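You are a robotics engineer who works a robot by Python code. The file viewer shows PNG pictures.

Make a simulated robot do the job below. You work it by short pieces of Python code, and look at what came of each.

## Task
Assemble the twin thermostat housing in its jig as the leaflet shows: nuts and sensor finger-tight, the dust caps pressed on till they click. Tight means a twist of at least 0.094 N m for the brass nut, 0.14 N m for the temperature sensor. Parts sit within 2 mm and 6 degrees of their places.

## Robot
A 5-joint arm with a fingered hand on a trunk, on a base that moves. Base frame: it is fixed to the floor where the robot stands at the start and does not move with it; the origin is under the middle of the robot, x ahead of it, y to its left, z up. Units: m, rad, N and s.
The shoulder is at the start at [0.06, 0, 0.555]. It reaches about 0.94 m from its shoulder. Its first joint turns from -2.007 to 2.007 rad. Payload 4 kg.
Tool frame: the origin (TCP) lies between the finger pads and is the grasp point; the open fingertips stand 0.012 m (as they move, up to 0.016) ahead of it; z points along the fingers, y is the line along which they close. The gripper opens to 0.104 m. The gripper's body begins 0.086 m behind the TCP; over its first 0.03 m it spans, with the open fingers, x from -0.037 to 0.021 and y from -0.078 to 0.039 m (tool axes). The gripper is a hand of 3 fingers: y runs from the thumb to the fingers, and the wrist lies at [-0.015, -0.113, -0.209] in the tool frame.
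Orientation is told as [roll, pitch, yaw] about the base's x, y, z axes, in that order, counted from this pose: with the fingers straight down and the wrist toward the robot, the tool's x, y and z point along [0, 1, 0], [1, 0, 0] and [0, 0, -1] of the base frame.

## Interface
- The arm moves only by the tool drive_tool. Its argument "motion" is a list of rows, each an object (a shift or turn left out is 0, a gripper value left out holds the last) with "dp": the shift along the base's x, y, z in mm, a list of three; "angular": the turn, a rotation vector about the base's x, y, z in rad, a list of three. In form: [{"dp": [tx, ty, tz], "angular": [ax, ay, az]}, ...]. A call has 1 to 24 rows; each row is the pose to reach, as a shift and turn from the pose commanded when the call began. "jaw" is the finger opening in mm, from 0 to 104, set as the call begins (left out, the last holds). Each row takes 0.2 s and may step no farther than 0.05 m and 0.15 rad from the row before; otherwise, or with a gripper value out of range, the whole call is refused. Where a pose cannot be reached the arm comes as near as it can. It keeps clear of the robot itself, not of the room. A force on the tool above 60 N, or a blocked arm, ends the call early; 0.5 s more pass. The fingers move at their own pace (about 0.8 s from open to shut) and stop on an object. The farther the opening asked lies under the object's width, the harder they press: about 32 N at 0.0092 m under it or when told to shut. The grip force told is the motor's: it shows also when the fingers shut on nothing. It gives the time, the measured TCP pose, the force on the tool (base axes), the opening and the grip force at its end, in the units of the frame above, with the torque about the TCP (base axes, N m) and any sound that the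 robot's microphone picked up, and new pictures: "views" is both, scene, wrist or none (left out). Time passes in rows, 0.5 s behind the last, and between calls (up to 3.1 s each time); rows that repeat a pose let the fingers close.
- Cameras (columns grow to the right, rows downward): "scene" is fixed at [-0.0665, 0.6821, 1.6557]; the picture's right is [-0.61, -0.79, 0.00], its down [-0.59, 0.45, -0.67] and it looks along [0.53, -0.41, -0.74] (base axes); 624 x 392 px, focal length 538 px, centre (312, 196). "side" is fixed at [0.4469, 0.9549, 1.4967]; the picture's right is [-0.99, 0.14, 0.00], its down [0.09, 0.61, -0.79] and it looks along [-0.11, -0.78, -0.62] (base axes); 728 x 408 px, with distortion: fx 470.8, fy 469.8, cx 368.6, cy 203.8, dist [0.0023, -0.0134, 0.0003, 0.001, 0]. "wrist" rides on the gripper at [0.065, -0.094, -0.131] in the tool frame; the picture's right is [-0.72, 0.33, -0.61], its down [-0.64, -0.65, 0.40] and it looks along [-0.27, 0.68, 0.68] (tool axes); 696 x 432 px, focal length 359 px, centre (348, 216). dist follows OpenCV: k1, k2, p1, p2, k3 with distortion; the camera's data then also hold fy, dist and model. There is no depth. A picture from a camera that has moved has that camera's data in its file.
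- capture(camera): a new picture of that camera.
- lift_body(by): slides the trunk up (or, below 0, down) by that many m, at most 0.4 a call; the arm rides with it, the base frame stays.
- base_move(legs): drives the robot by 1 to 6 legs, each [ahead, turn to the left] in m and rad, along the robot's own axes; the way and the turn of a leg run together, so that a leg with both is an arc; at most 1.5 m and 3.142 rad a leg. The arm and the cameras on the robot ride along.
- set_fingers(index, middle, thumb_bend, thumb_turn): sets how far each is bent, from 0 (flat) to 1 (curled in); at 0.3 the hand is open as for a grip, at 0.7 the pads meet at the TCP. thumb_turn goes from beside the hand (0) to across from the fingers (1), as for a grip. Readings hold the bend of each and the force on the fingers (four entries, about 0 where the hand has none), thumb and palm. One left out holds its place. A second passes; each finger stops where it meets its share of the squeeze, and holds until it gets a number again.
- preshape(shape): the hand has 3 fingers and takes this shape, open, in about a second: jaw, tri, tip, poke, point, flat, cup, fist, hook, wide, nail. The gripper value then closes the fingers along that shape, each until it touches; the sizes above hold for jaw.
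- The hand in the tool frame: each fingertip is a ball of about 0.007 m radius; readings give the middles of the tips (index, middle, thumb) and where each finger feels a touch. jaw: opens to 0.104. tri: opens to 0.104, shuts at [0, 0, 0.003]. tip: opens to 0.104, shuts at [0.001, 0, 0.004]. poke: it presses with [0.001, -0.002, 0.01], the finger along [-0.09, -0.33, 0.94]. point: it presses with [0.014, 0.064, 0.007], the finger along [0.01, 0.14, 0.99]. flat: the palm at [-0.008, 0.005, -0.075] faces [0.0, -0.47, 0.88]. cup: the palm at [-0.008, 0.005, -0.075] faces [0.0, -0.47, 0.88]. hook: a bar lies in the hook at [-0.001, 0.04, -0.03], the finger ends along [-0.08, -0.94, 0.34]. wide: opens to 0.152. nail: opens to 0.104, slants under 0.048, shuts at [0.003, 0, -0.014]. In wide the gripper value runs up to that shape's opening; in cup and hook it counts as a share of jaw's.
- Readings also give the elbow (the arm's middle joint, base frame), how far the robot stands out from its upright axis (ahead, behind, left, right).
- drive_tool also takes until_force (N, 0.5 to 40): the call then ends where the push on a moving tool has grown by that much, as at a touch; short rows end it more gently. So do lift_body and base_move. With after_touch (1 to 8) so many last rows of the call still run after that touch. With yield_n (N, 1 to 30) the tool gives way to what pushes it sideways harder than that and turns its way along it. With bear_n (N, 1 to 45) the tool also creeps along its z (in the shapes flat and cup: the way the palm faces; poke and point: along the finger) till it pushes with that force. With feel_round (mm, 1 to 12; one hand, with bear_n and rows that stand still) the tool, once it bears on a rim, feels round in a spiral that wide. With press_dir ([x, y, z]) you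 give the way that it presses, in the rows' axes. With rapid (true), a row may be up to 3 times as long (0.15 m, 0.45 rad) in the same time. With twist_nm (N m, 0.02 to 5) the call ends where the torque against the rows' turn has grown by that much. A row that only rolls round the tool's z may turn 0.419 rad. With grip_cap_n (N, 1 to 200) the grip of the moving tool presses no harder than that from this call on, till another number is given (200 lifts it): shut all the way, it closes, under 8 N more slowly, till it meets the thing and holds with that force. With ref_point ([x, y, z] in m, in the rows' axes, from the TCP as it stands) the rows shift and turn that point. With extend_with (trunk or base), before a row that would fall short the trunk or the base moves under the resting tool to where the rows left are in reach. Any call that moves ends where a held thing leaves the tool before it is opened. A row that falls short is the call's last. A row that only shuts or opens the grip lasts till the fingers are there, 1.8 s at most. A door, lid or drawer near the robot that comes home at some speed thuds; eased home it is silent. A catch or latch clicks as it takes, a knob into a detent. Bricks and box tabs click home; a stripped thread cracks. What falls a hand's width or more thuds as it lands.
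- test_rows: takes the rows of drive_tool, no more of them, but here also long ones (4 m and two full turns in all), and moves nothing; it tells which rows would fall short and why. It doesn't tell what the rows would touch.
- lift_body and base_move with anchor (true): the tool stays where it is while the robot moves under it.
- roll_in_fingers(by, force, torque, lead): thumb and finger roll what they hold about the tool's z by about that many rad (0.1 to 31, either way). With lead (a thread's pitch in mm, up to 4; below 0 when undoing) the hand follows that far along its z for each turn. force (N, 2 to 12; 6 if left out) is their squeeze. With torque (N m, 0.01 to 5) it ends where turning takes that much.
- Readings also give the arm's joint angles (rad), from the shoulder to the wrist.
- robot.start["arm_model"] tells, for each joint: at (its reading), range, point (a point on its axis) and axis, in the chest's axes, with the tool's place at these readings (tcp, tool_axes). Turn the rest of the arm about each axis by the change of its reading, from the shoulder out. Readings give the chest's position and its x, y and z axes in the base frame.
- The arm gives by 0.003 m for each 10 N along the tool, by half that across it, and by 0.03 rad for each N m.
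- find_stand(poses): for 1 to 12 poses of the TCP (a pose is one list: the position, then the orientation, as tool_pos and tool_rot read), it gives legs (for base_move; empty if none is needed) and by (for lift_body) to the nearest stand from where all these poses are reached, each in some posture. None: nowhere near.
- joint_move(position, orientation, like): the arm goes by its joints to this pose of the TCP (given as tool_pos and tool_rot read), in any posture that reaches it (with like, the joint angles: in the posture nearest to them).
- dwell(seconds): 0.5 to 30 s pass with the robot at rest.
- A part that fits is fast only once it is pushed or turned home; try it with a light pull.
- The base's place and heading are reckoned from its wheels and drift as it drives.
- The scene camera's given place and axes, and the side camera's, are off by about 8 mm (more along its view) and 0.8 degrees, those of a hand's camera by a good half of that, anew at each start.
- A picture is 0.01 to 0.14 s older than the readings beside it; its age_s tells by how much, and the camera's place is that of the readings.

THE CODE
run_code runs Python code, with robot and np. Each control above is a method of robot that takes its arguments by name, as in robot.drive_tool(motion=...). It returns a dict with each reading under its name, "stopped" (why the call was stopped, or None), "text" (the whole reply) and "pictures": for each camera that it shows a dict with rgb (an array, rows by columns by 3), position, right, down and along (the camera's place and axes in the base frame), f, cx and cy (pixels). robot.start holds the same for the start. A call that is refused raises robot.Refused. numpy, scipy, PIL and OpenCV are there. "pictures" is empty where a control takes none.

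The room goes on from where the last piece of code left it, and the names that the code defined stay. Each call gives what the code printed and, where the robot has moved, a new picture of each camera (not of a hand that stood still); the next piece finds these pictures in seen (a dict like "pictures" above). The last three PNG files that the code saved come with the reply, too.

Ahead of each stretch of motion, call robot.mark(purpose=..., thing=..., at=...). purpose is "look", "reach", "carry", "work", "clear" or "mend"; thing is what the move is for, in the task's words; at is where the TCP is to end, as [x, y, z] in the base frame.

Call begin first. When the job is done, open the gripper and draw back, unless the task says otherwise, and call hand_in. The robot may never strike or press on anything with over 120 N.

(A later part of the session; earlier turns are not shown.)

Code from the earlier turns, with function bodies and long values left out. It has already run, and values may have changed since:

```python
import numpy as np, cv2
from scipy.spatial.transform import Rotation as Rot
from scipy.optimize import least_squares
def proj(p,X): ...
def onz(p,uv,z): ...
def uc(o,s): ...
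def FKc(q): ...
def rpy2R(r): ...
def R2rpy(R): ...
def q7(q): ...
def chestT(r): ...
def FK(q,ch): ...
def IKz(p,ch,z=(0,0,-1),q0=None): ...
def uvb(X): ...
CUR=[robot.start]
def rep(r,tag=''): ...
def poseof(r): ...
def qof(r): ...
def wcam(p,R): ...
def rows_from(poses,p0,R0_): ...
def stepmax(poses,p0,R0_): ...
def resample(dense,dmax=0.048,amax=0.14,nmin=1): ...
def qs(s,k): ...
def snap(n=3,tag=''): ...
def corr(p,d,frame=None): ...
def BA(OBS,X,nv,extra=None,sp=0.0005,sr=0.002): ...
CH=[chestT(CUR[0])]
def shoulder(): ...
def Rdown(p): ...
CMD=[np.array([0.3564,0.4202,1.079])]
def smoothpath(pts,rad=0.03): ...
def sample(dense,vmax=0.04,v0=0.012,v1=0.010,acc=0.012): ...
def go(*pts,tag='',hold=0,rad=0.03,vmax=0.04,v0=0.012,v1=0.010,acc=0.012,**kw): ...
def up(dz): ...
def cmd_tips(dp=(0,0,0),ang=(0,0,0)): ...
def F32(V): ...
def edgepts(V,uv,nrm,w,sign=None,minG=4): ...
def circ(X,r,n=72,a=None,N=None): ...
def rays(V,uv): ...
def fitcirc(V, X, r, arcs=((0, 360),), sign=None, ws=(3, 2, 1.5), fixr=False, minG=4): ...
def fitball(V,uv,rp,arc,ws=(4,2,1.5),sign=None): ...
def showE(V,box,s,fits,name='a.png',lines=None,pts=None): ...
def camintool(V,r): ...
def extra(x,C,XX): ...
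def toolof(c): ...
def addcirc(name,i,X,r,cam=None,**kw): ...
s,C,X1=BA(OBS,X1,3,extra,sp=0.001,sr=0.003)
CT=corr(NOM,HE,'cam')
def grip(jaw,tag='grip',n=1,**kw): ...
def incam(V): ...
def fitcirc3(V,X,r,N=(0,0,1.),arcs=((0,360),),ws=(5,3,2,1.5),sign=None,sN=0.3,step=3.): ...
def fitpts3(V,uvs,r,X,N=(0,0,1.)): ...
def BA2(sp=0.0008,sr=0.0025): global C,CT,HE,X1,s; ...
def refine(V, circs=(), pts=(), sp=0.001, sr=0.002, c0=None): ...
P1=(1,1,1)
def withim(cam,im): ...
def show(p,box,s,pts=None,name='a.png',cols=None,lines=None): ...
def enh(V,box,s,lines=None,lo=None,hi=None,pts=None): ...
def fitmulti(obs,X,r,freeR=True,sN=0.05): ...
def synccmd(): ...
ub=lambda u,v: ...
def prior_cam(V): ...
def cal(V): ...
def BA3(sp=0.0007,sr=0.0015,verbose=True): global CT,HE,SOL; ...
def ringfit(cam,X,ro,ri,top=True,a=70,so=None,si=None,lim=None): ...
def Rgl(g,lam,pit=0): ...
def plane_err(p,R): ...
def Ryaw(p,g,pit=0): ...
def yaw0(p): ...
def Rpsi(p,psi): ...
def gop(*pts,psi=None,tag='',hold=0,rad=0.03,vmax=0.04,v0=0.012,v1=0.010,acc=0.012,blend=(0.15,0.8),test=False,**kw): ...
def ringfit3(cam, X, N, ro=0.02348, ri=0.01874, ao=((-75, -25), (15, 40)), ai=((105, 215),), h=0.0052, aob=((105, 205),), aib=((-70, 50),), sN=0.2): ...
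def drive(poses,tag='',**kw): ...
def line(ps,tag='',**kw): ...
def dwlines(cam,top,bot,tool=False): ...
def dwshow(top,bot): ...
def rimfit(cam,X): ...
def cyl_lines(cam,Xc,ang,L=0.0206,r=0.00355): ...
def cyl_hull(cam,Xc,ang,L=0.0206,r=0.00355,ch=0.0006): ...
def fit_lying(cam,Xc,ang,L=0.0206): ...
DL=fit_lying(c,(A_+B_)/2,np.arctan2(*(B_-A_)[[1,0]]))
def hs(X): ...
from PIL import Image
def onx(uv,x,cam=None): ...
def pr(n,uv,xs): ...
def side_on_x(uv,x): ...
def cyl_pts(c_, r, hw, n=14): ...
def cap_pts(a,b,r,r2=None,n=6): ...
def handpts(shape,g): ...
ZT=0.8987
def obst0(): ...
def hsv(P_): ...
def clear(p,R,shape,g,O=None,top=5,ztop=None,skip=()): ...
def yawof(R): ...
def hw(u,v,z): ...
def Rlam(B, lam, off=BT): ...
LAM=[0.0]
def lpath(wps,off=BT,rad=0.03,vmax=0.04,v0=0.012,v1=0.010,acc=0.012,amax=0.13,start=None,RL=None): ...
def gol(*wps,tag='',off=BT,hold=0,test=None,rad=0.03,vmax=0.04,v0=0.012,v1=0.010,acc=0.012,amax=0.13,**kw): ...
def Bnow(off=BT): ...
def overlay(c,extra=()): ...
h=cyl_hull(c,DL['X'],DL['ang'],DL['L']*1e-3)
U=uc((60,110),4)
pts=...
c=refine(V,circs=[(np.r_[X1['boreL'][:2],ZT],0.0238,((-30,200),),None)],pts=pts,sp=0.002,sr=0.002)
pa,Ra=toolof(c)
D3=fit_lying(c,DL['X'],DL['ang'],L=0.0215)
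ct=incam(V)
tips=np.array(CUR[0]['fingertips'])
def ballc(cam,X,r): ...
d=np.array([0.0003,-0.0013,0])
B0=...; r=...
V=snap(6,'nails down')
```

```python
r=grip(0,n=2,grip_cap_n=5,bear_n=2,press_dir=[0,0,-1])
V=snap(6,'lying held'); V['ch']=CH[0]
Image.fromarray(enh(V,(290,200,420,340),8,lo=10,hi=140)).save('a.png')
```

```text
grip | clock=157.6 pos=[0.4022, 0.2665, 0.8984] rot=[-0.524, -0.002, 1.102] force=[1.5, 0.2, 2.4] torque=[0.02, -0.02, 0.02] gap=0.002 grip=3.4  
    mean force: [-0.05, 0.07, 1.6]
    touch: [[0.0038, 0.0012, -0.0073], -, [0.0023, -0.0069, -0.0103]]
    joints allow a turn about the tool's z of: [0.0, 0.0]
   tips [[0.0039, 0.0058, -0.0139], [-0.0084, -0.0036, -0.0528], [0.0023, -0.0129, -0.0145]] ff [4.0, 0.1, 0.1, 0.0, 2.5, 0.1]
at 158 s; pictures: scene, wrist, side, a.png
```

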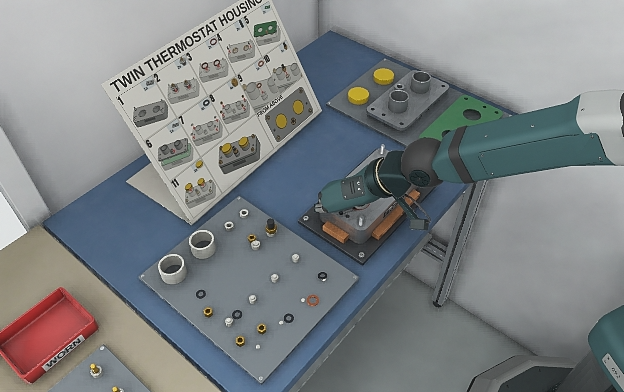

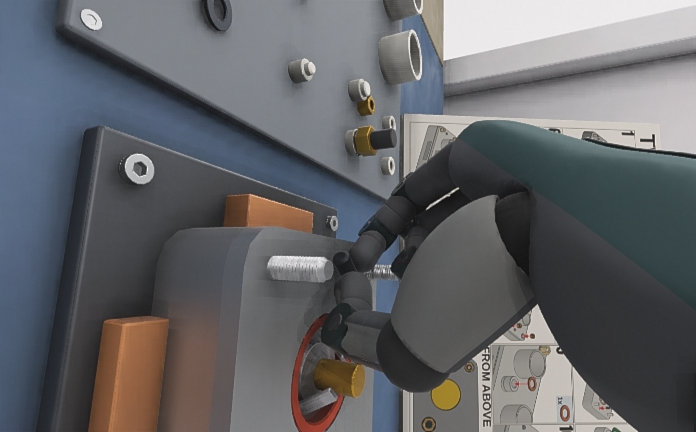

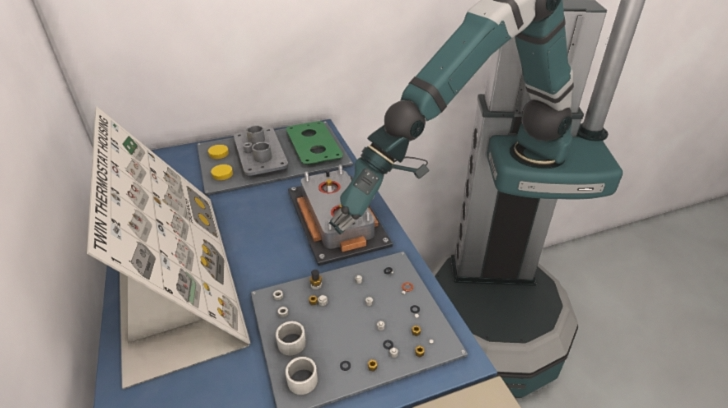

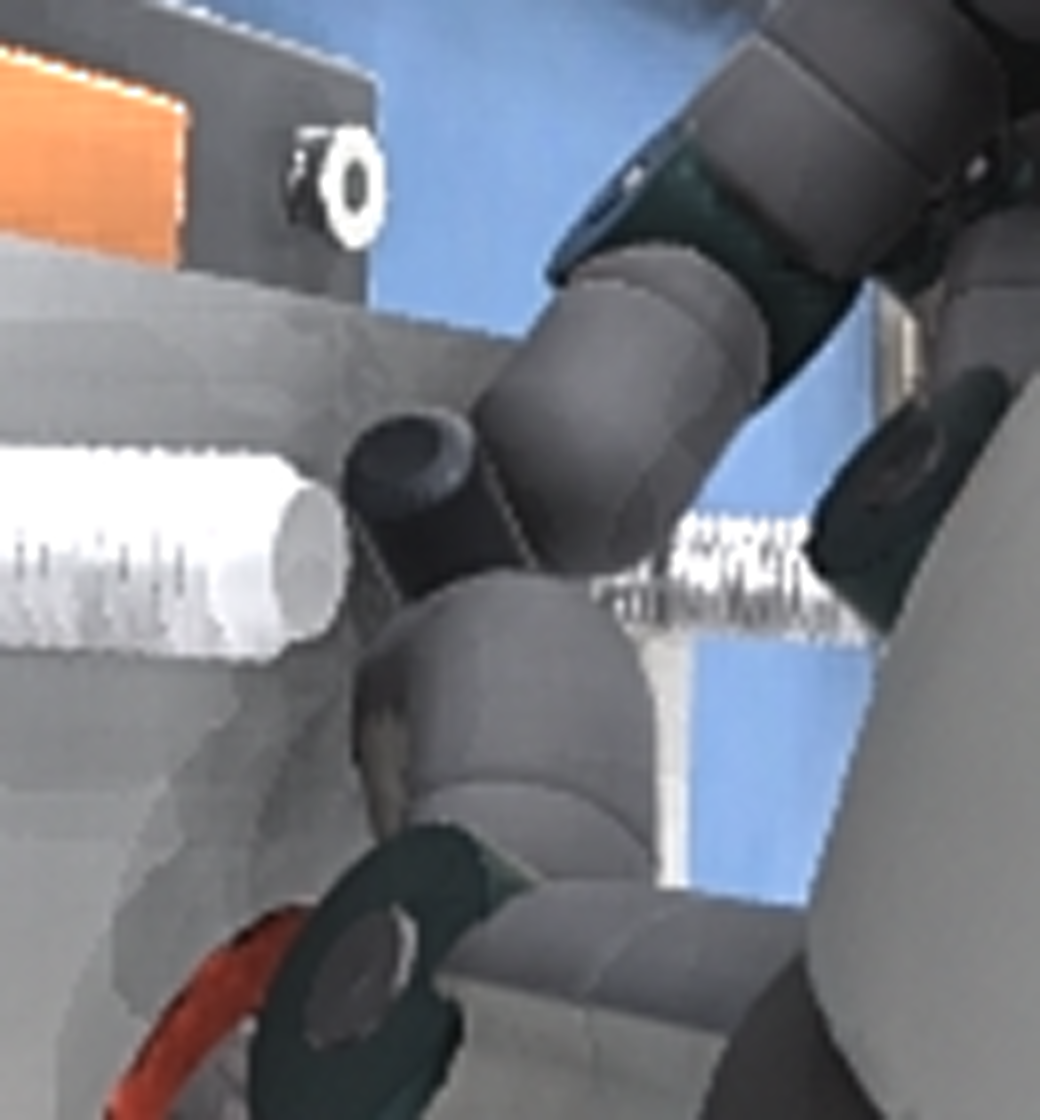

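```python
V=snap(8,'lying held2'); V['ch']=CH[0]
c0=cal(V)
U=uc((290,200),8)
pts=[(X1['jigFL'],np.array(U(354,186))),(X1['studNL'],np.array(U(309,567)))]
c=refine(V,circs=[(X1['jigNL'],0.0051,((0,360),),None),(np.r_[X1['boreL'][:2],ZT],0.0238,((120,215),),None),(X1['senstop'],0.0068,((-60,60),),None)],pts=pts,sp=0.002,sr=0.002); print(c['dx']*1e3,c['res'])
pa,Ra=toolof(c); print(pa,(pa-CMD[0])*1e3)
tips=np.array(CUR[0]['fingertips']); print(pa+tips[[0,2]]@Ra.T)
def dw_draw(cam,E,D,L=0.022,r=0.0036):
    # E: centre of the free end, D: unit axis pointing from the free end into the pinch
    e1=np.cross(D,[0.1,0.2,1]); e1/=np.linalg.norm(e1); e2=np.cross(D,e1); a=np.linspace(0,2*np.pi,50)[:,None]; ring=lambda s,rr:proj(cam,E+D*s+rr*(np.cos(a)*e1+np.sin(a)*e2))
    h=cv2.convexHull(np.vstack([ring(0,r-0.001),ring(0.001,r),ring(L-0.001,r),ring(L,r-0.001)]).astype(np.float32))[:,0]
    return [np.vstack([h,h[:1]]),ring(0,r-0.001)]
E=onz(c,U(398,455),ZT+0.0036); print('end',E)
ims=[]
for ang in (-15,-22,-30):
    D=np.array([np.cos(np.radians(ang)),np.sin(np.radians(ang)),0]); ims.append(enh(V,(320,235,380,305),8,lo=10,hi=110,lines=dw_draw(c,E,D)))
Image.fromarray(np.hstack(ims)).save('a.png')
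```

```text
[ 1.0552  0.1703  1.2095  1.9345 11.4176 -2.806 ] 0.4148620110363419
[0.4032 0.2663 0.8977] [ 1.0144 -0.1612  0.6748]
[[0.3968 0.2761 0.9079]
 [0.3893 0.259  0.9092]]
end [0.3847 0.2724 0.9023]
at 158 s; pictures: a.png
```

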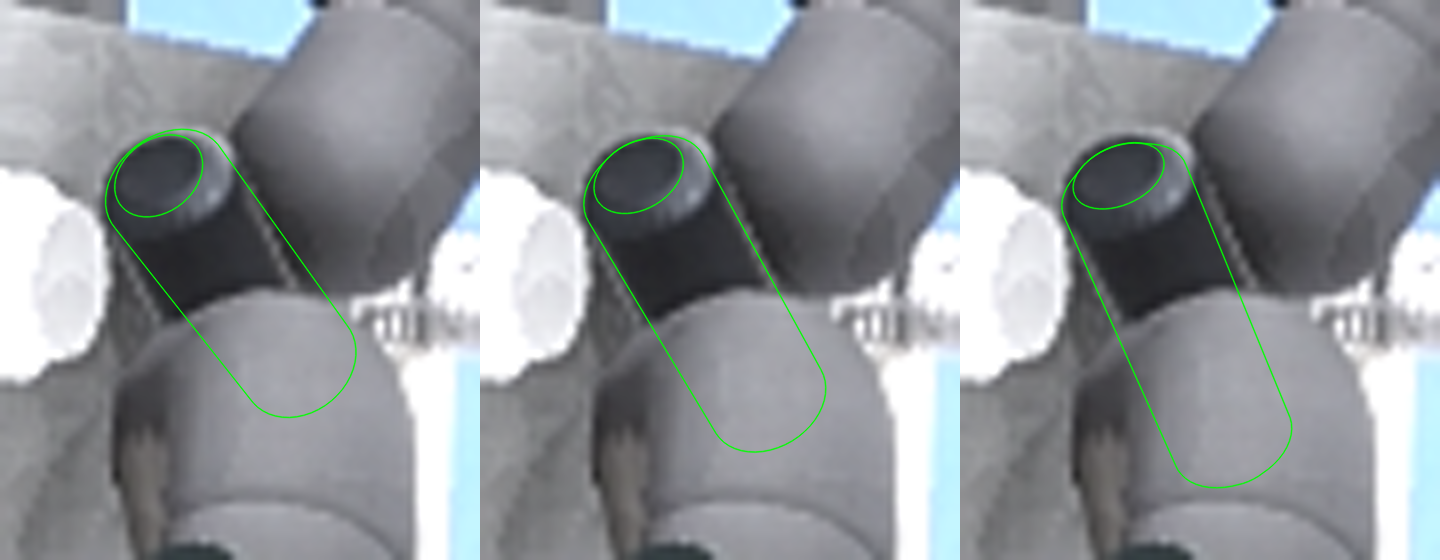

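```python
BT=np.array([0.003,-0.001,-0.014])
B0=Bnow(BT); print(B0, B0[2]-ZT)
Bc=hw(25,3,B0[2])
w=[(B0+[0,0,0.022],30),(hw(27,50,B0[2]+0.024),28),(Bc+[0,0,0.020],25),(Bc+[0,0,0.003],25)]
kw=dict(off=BT,rad=0.008,vmax=0.025,v0=0.006,v1=0.006,acc=0.008)
gol(*w,test=('nail',4),**kw)
poses,L=lpath(w,**kw); print([clear(p,R,'nail',4,top=1)[0] for p,R in poses])
```

```text
[0.3932 0.2699 0.9077] 0.008950601390549928
8 [0.02  0.055] every row is in reach
  min clear [(7.4, 'iDIP', 'studFL', 2), (8.5, 'iDIP', 'top', 7), (10.2, 'itip', 'studFL', 1)]
[(10.7, 'iDIP', 'studFL'), (10.2, 'itip', 'studFL'), (7.4, 'iDIP', 'studFL'), (13.5, 'iDIP', 'studFL'), (22.0, 'ttip', 'knobL'), (22.5, 'ttip', 'top'), (13.1, 'ttip', 'top'), (4.8, 'ttip', 'top')]
at 158 s; pictures: scene, wrist, side
```

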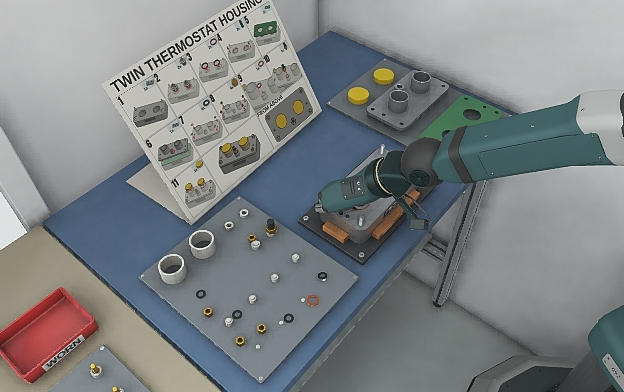

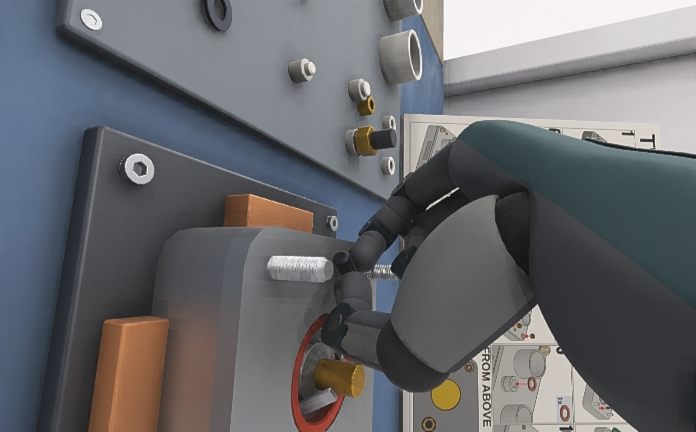

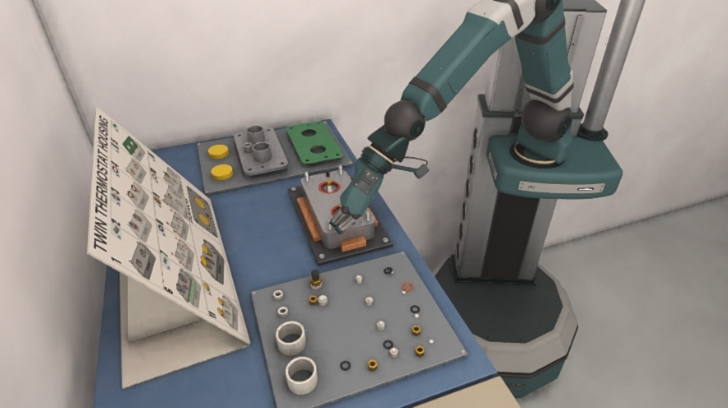

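```python
w=[(B0+[0,0,0.026],30),(hw(24,50,B0[2]+0.026),30),(Bc+[0,0,0.022],30),(Bc+[0,0,0.0035],30)]
kw=dict(off=BT,rad=0.007,vmax=0.02,v0=0.004,v1=0.004,acc=0.004)
r=gol(*w,tag='carry dowel',**kw); print(r['fingertips'],r['finger forces'])
V=snap(2,'dowel carried'); V['ch']=CH[0]; Vc=V
if not r['stopped']:
    B1=Bnow(BT); r=drive([Rlam(B1+[0,0,-0.001*k],LAM[0],BT) for k in range(1,8)],'touch',until_force=1.5); print(r['fingertips'],r['finger forces'])
V=snap(6,'dowel down mid'); V['ch']=CH[0]
Image.fromarray(np.hstack([enh(v,(300,215,400,330),7,lo=10,hi=140) for v in (Vc,V)])).save('a.png')
```

```text
carry dowel | clock=158.8 pos=[0.4038, 0.2663, 0.9129] rot=[-0.525, -0.003, 1.103] force=[-0.1, 0.1, 0.2] torque=[0.02, 0.01, 0.02] gap=0.0 grip=2.8 STOP: stopped in row 4: the held thing left the tool; the commanded pose is now the measured one
    joints allow a turn about the tool's z of: [0.0, 0.0]
    stopped in row 4: the held thing left the tool; the commanded pose is now the measured one
[[0.0036, 0.0031, -0.0138], [-0.0084, -0.0036, -0.0528], [0.002, -0.0082, -0.015]] [0.1, 0.1, 0.0, 0.0, 0.0, 0.1]
at 159 s; pictures: scene, wrist, side, a.png
```

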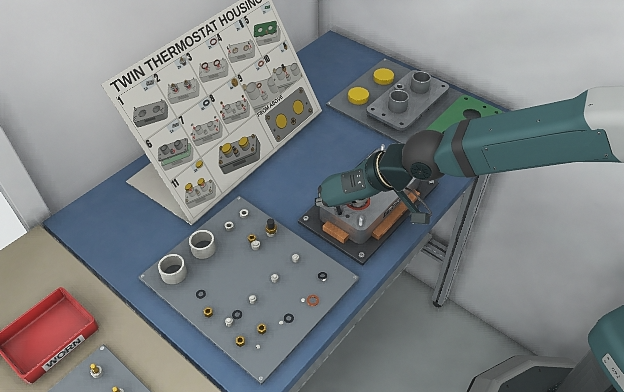

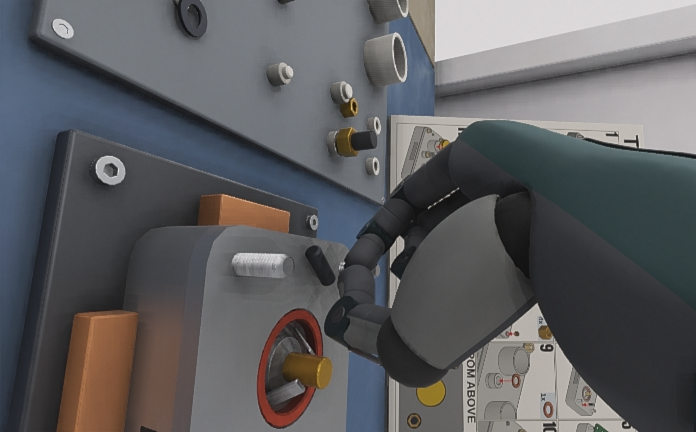

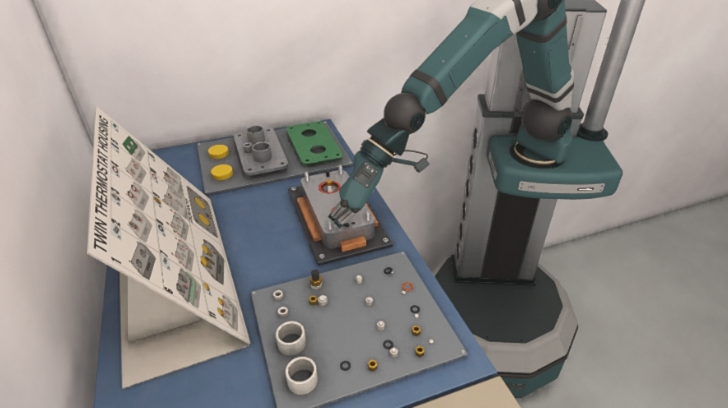

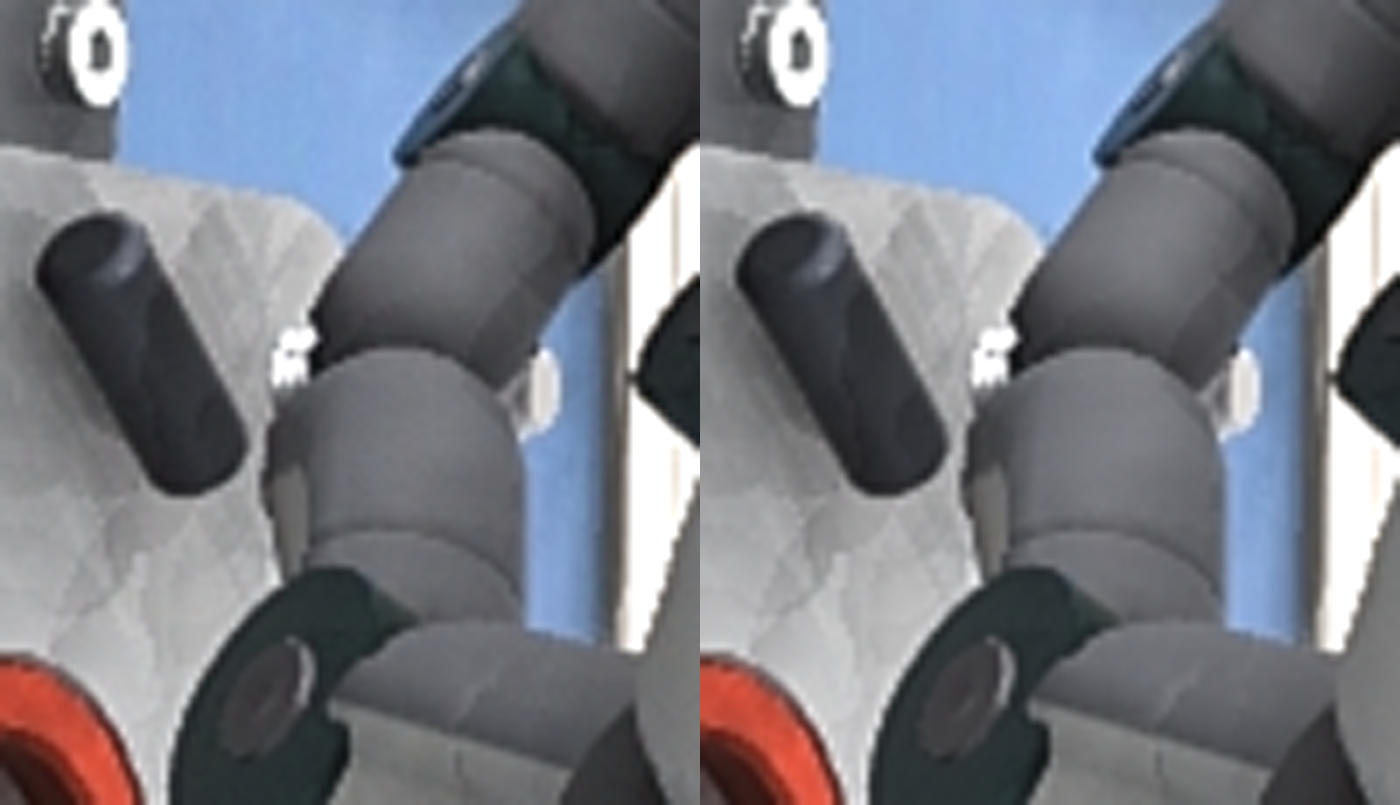

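```python
V=snap(8,'dowel lying 2'); V['ch']=CH[0]
def regL(V,uvs={}):
    circs=[(X1['jigNL'],0.0051,((0,360),),None),(X1['jigFL'],0.0051,((0,360),),None),(np.r_[X1['boreL'][:2],ZT],0.0238,((95,260),),None),(X1['studNL'],0.0029,((-70,70),),None)]
    c=refine(V,circs=circs,pts=[(X1[k],np.array(v)) for k,v in uvs.items()],sp=0.002,sr=0.002); print('reg',c['dx']*1e3,c['res']); return c
c=regL(V); pa,Ra=toolof(c); print(pa,(pa-CMD[0])*1e3)
D4=fit_lying(c,np.array([0.3942,0.2680,ZT+0.0036]),np.radians(-24),L=0.022); print(D4['X'],np.degrees(D4['ang']),D4['L'],D4['mad'],hs(D4['X']))
Image.fromarray(show(V,(80,140,400,432),4,name=None,lines=overlay(c,[D4['hull']]))).save('a.png')
tips=np.array(CUR[0]['fingertips']); print(pa+tips[[0,2]]@Ra.T)
def hpts_nail_fix(): pass
for (u,v,l) in ((15,86,30),(10,82,29),(4,79,25),(-2,77,18),(-7,76,9),(-10,75,0),(-12,75,0),(-12,77,0)):
    p,R=Rlam(hw(u,v,ZT+0.0092),np.radians(l),np.array([0.001,0,-0.0137])); print(u,v,l,round(yawof(R),1),clear(p,R,'nail',4,skip=('itip','ttip'),top=3),clear(p,R,'nail',15,skip=('itip','ttip'),top=1))
```

```text
reg [ 0.8959  0.5001  1.5181 -1.1426 10.9555 -7.8517] 0.35279257734074
[0.4042 0.2656 0.9128] [ 1.4355 -0.2203 -0.044 ]
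[0.3956 0.2698 0.9023] -25.41089707229293 22.039064443987787 0.25097283843472906 [12.3 88.2]
[[0.3968 0.2729 0.923 ]
 [0.3923 0.2625 0.9249]]
15 86 30 62.9 [(3.4, 'mmid', 'studFL'), (3.6, 'tIP', 'knobL'), (5.4, 'tIP', 'archL')] [(1.7, 'tIP', 'knobL')]
10 82 29 61.8 [(1.7, 'mPIP', 'studFL'), (3.0, 'tIP', 'knobL'), (3.3, 'mmid', 'studFL')] [(1.7, 'mPIP', 'studFL')]
4 79 25 58.0 [(-0.1, 'mPIP', 'studFL'), (0.9, 'mprox', 'studFL'), (1.5, 'mmid', 'studFL')] [(-0.1, 'mPIP', 'studFL')]
-2 77 18 50.4 [(-2.2, 'mPIP', 'studFL'), (-0.9, 'mprox', 'studFL'), (-0.4, 'mmid', 'studFL')] [(-2.2, 'mPIP', 'studFL')]
-7 76 9 39.2 [(1.9, 'mprox', 'studFL'), (2.2, 'mPIP', 'studFL'), (2.8, 'mmid', 'studFL')] [(1.9, 'mprox', 'studFL')]
-10 75 0 26.7 [(4.4, 'mDIP', 'knobL'), (6.3, 'mPIP', 'studFL'), (6.3, 'tIP', 'studNL')] [(4.4, 'mDIP', 'knobL')]
-12 75 0 26.8 [(4.7, 'mDIP', 'knobL'), (5.9, 'tIP', 'studNL'), (7.4, 'tprox', 'studNL')] [(4.7, 'mDIP', 'knobL')]
-12 77 0 26.9 [(4.1, 'tIP', 'studNL'), (5.5, 'tprox', 'studNL'), (5.5, 'ttip', 'studNL')] [(4.0, 'tIP', 'studNL')]
at 159 s; pictures: a.png
```

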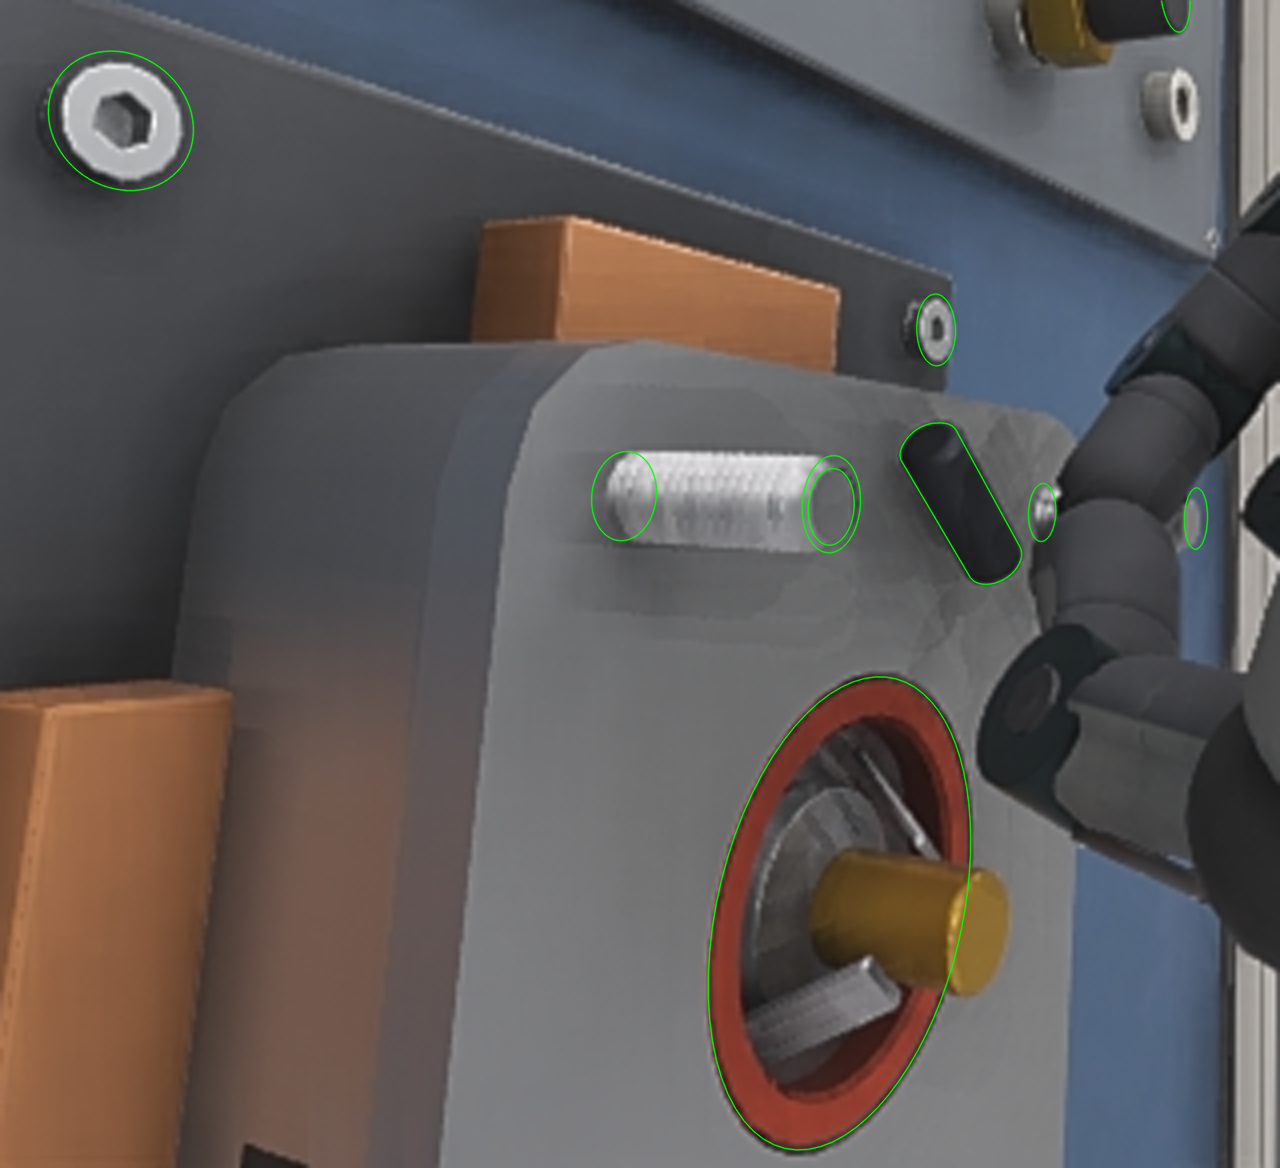

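```python
BT=np.array([0.003,0.0,-0.014])
err=pa-CMD[0]; err[2]=0
tgt=D4['X']+0.0035*np.array([np.cos(D4['ang']),np.sin(D4['ang']),0])-err
B0=Bnow(BT); print(B0,tgt)
path=[(14.9,86,30),(6,82.5,30),(-3,79.5,29),(-9,78,24),(-12,77.5,14),(-11.5,77.5,6),(-11,77.5,0)]
for (u,v,l) in path:
    p,R=Rlam(hw(u,v,ZT+0.0095),np.radians(l),np.array([0.001,0,-0.0137])); print(u,v,l,round(yawof(R),1),clear(p,R,'nail',4,skip=('itip','ttip'),top=3))
r=gol((np.r_[tgt[:2],B0[2]],30),tag='open over',jaw=14,hold=2,off=BT); print(r['fingertips'])
```

```text
[0.3942 0.2701 0.9234] [0.3973 0.2685 0.9023]
14.9 86 30 62.9 [(3.6, 'mmid', 'studFL'), (3.6, 'tIP', 'knobL'), (5.7, 'tIP', 'archL')]
6 82.5 30 62.8 [(2.6, 'mPIP', 'studFL'), (4.9, 'iDIP', 'top'), (5.4, 'tIP', 'knobL')]
-3 79.5 29 61.9 [(4.3, 'mPIP', 'studFL'), (4.8, 'iDIP', 'top'), (5.9, 'tIP', 'top')]
-9 78 24 57.2 [(4.8, 'mPIP', 'studFL'), (5.7, 'iDIP', 'top'), (6.5, 'tIP', 'top')]
-12 77.5 14 45.9 [(4.3, 'mPIP', 'studFL'), (6.7, 'mprox', 'studFL'), (7.4, 'iDIP', 'top')]
-11.5 77.5 6 35.4 [(5.5, 'mPIP', 'studFL'), (5.8, 'tIP', 'studNL'), (5.9, 'mprox', 'studFL')]
-11 77.5 0 27.0 [(3.9, 'tIP', 'studNL'), (5.1, 'tprox', 'studNL'), (5.2, 'ttip', 'studNL')]
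open over | clock=159.8 pos=[0.4062, 0.2643, 0.9128] rot=[-0.528, 0.002, 1.098] force=[-0.5, 0.0, 0.2] torque=[0.0, -0.02, 0.02] gap=0.0135 grip=0.0  
    mean force: [0.18, 0.18, 0.6]
    joints allow a turn about the tool's z of: [0.0, 0.0]
[[0.0027, 0.014, -0.0127], [-0.0093, -0.0038, -0.048], [0.0025, -0.0146, -0.015]]
at 160 s; pictures: scene, wrist, side
```

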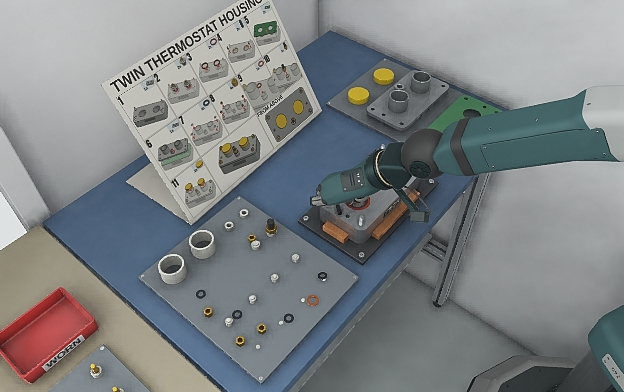

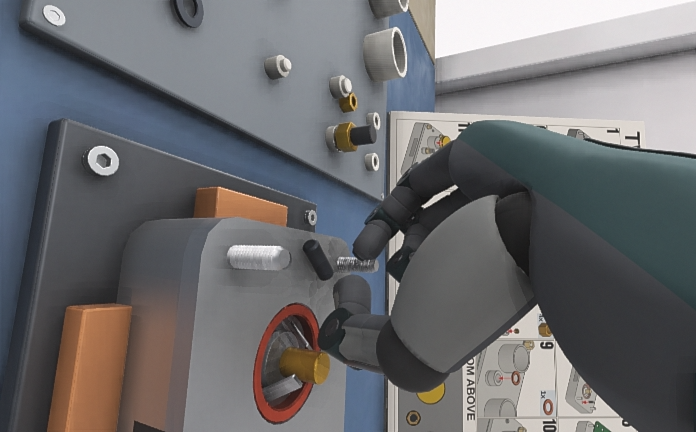

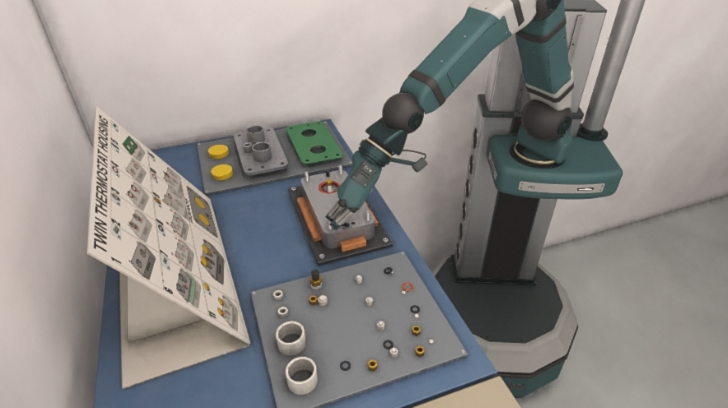

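```python
B0=Bnow(BT)
zs=[0.9195,0.915,0.9115,0.9098,0.9088,0.9078,0.9068,0.9058]
r=drive([Rlam(np.r_[B0[:2],z],LAM[0],BT) for z in zs],'touch',until_force=1.5); print(r['fingertips'],r['finger forces'],Bnow(BT))
V=snap(2,'nails down 2'); V['ch']=CH[0]; Vc=V
if 'touch: ' in r['text'] and Bnow(BT)[2]<0.910:
    r=grip(0,n=2,grip_cap_n=4,bear_n=3,press_dir=[0,0,-1]); print(Bnow(BT))
V=snap(4,'held 2'); V['ch']=CH[0]
Image.fromarray(np.hstack([enh(v,(300,215,400,330),7,lo=10,hi=140) for v in (Vc,V)])).save('a.png')
```

```text
touch | clock=161.8 pos=[0.4062, 0.2652, 0.8973] rot=[-0.528, 0.002, 1.098] force=[0.5, 0.3, 0.1] torque=[-0.03, -0.02, 0.02] gap=0.0141 grip=0.0 STOP: stopped in row 8: the force on the tool changed by as much as was asked; the commanded pose now lies on the row's line, as far along as the tool got
    touch: [[0.0073, 0.0098, -0.0066], -, -]
    joints allow a turn about the tool's z of: [0.0, 0.0]
    stopped in row 8: the force on the tool changed by as much as was asked; the commanded pose now lies on the row's line, as far along as the tool got
[[0.0027, 0.014, -0.0136], [-0.0093, -0.0038, -0.048], [0.0025, -0.0146, -0.015]] [0.5, 0.1, 0.0, 0.1, 0.0, 0.0] [0.3976 0.2687 0.9083]
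grip | clock=163.3 pos=[0.406, 0.2655, 0.8975] rot=[-0.528, 0.0, 1.098] force=[-0.3, 0.8, 3.6] torque=[0.03, 0.02, -0.01] gap=0.0039 grip=3.6  
    mean force: [-0.04, -0.14, 1.92]
    touch: [[0.0049, 0.0018, -0.0087], -, [0.0028, -0.0063, -0.0098]]
    joints allow a turn about the tool's z of: [0.0, 0.0]
   tips [[0.0033, 0.0071, -0.0139], [-0.0088, -0.0036, -0.0526], [0.0035, -0.012, -0.0151]] ff [4.2, 0.0, 0.0, 0.1, 2.9, 0.0]
[0.3982 0.2693 0.9074]
at 163 s; pictures: scene, wrist, side, a.png
```

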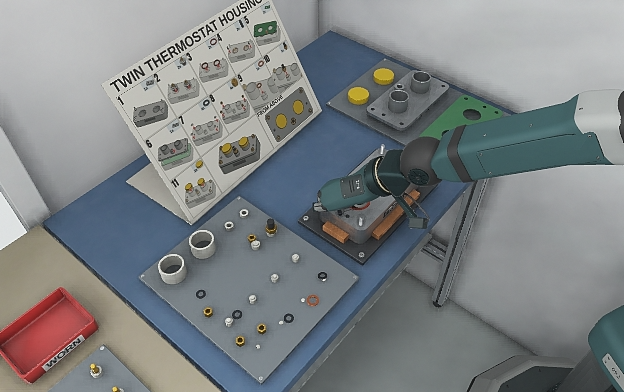

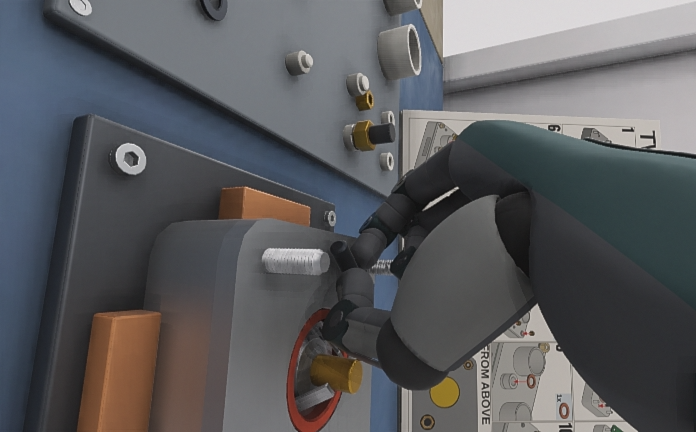

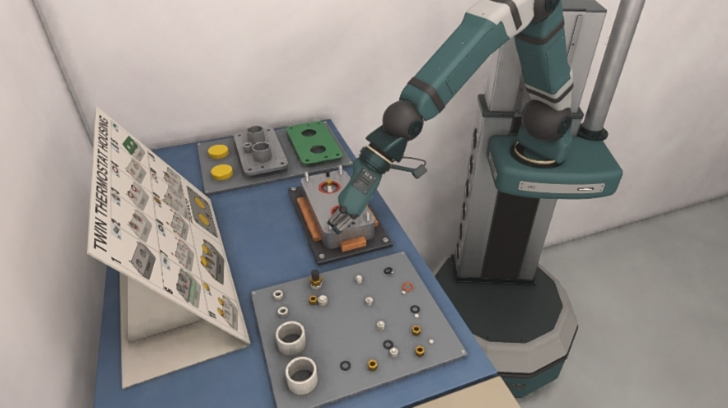

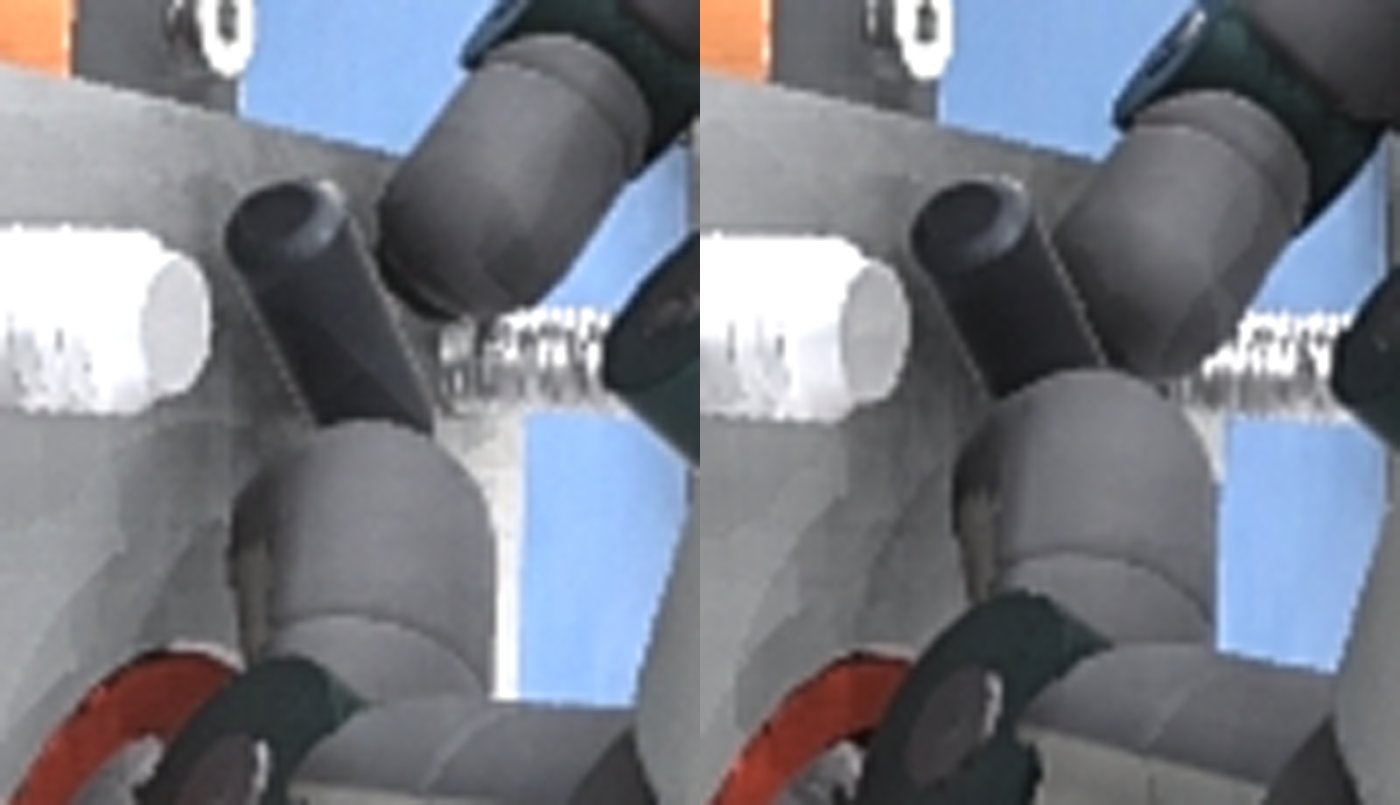

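```python
BP=np.array([0.0033,-0.002,-0.0145])
B0=Bnow(BP); print(hs(B0+err))
w=[(hw(u,v,B0[2]-dz)-err,l) for u,v,l,dz in ((5,82,30,0),(-3,79.5,29,0),(-9,78,24,0),(-12,77.5,14,0.0002),(-11.5,77.5,0,0.0009))]
kw=dict(off=BP,rad=0.005,vmax=0.006,v0=0.003,v1=0.003,acc=0.002,amax=0.10)
gol(*w,test=('nail',4),**kw)
r=gol(*w,tag='slide',bear_n=3,press_dir=[0,0,-1],hold=1,**kw); print(r['fingertips'],r['finger forces'],hs(Bnow(BP)+err),Bnow(BP))
V=snap(6,'slid'); V['ch']=CH[0]
Image.fromarray(enh(V,(270,200,420,360),6,lo=10,hi=160)).save('a.png')
```

```text
[14.3 85.3]
13 [0.006 0.095] every row is in reach
  min clear [(1.8, 'mPIP', 'studFL', 5), (2.1, 'mPIP', 'studFL', 2), (2.1, 'mPIP', 'studFL', 6)]
slide | clock=166.5 pos=[0.3765, 0.2525, 0.8928] rot=[0.003, -0.003, 0.465] force=[0.1, 0.2, 3.0] torque=[0.0, 0.0, 0.01] gap=0.003 grip=3.9  
    touch: [[0.0032, 0.002, -0.0114], -, [0.0041, -0.0049, -0.0122]]
    joints allow a turn about the tool's z of: [0.0, 0.0]
[[0.0033, 0.0071, -0.0139], [-0.0089, -0.0029, -0.0549], [0.0031, -0.0112, -0.0162]] [4.0, 0.0, 0.0, 0.0, 3.7, 0.1] [-11.7  77.5] [0.3733 0.254  0.9073]
at 167 s; pictures: scene, wrist, side, a.png
```

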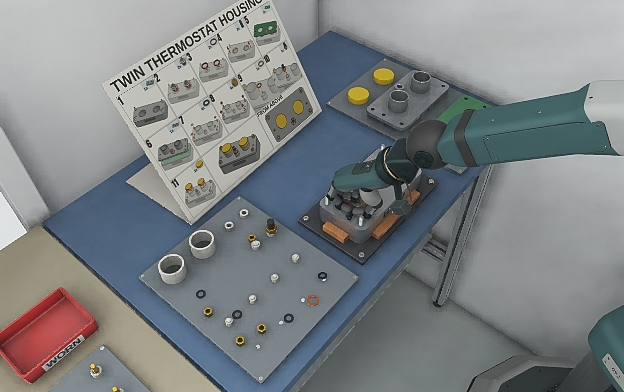

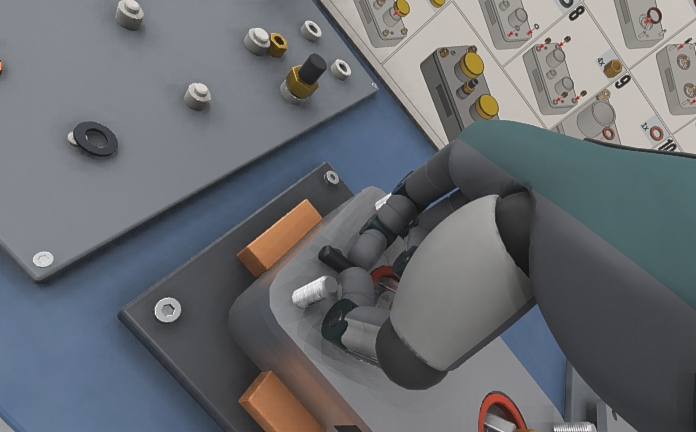

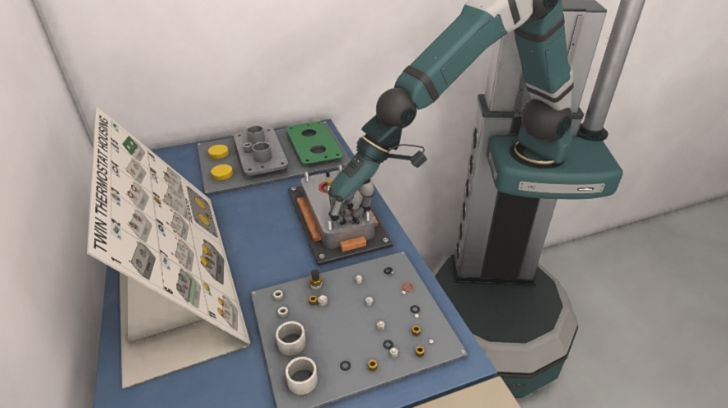

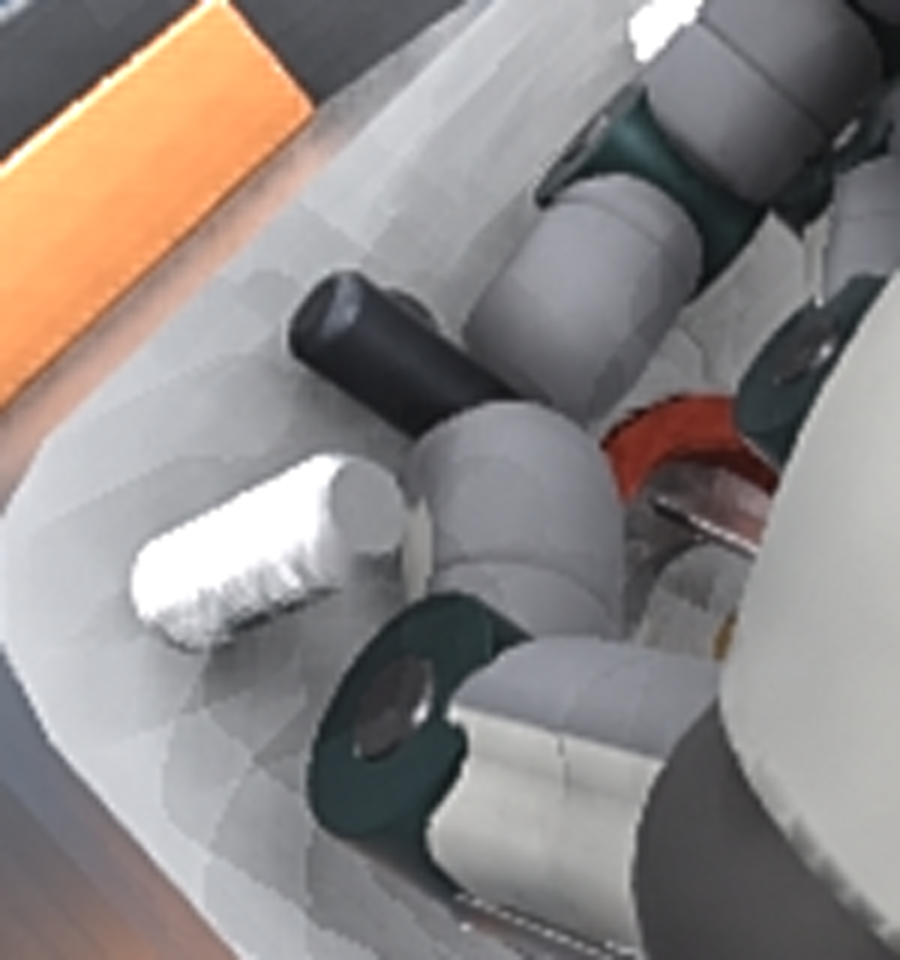

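```python
V=snap(8,'slid2'); V['ch']=CH[0]
c=refine(V,circs=[(X1['jigNL'],0.0051,((0,360),),None),(X1['jigFL'],0.0051,((0,360),),None),(X1['studNL'],0.0029,((0,360),),None),(np.r_[X1['boreR'][:2],ZT],0.0238,((20,100),),None),(X1['senstop'],0.0068,((-70,70),),None)],sp=0.002,sr=0.004); print(c['dx']*1e3,c['res'])
pa,Ra=toolof(c); print(pa,(pa-CMD[0])*1e3,Rot.from_matrix(Ra@CMD[1].T).as_rotvec())
def dw_hull(cam,E,D,L=0.022,r=0.0036): return dw_draw(cam,E,D,L,r)[0]
def fit_dw(cam,x0,mk,keep,sign=P1,ws=(3,2,1.5),pri=None):
    # x: parameter vector; mk(x)->(E,D); keep(uv)->mask of usable outline points
    x=np.array(x0,float)
    for w_ in ws:
        h=dw_hull(cam,*mk(x)).astype(float); s_=np.r_[0,np.cumsum(np.linalg.norm(np.diff(h,axis=0),axis=1))]; g=np.arange(0,s_[-1],0.7)
        uv=np.c_[np.interp(g,s_,h[:,0]),np.interp(g,s_,h[:,1])]; tg=np.roll(uv,-1,0)-np.roll(uv,1,0); n=np.c_[tg[:,1],-tg[:,0]]; n/=np.linalg.norm(n,axis=1)[:,None]; n*=np.sign(((uv-uv.mean(0))*n).sum(1))[:,None]
        m=keep(uv); E,ok=edgepts(cam,uv[m],n[m],w_,sign); E=E[ok]
        def f(x):
            hh=dw_hull(cam,*mk(x)).astype(np.float32); res=np.array([cv2.pointPolygonTest(hh,(float(u),float(v)),True) for u,v in E])
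            return res if pri is None else np.r_[res,pri(x)]
        so=least_squares(f,x,loss='cauchy',f_scale=0.4,jac=lambda x:np.stack([(f(x+e)-f(x-e))/0.1 for e in np.eye(len(x))*0.05],1)); x=so.x
    return x,E,np.median(abs(so.fun))
E0=onz(c,uc((270,200),6)(318,312),ZT+0.0036)
mk=lambda x:(np.array([x[0]*1e-3,x[1]*1e-3,ZT+0.0036]),np.array([np.cos(x[2]/10),np.sin(x[2]/10),0]))
x,Ee,mad=fit_dw(c,[E0[0]*1e3,E0[1]*1e3,np.radians(-62)*10],mk,lambda uv:(uv[:,0]<331)|((uv[:,0]<339)&(uv[:,1]>258))|((uv[:,0]>343)&(uv[:,0]<348)&(uv[:,1]<262)))
E,D=mk(x); print(E,np.degrees(x[2]/10),mad,hs(E),'tool',Ra.T@(E-pa)*1e3,Ra.T@D, 'at pinch',Ra.T@(E+D*0.016-pa)*1e3)
Image.fromarray(np.hstack([enh(V,(300,225,380,305),8,lo=10,hi=160,lines=dw_draw(c,E,D)+overlay(c),pts=Ee)])).save('a.png')
```

```text
[ 1.5222 -0.0097  1.5527  0.7513  6.3837 -4.0296] 0.4573740529748537
[0.3778 0.2522 0.8943] [1.2075 0.189  1.5256] [ 0.0024  0.0065 -0.0063]
[0.3662 0.2698 0.9023] -58.08640558936876 0.14673376879924366 [-16.3  95.1] tool [21.0231 -2.576  -7.9055] [-0.9955  0.0946 -0.0055] at pinch [ 5.0951 -1.062  -7.9936]
at 167 s; pictures: a.png
```

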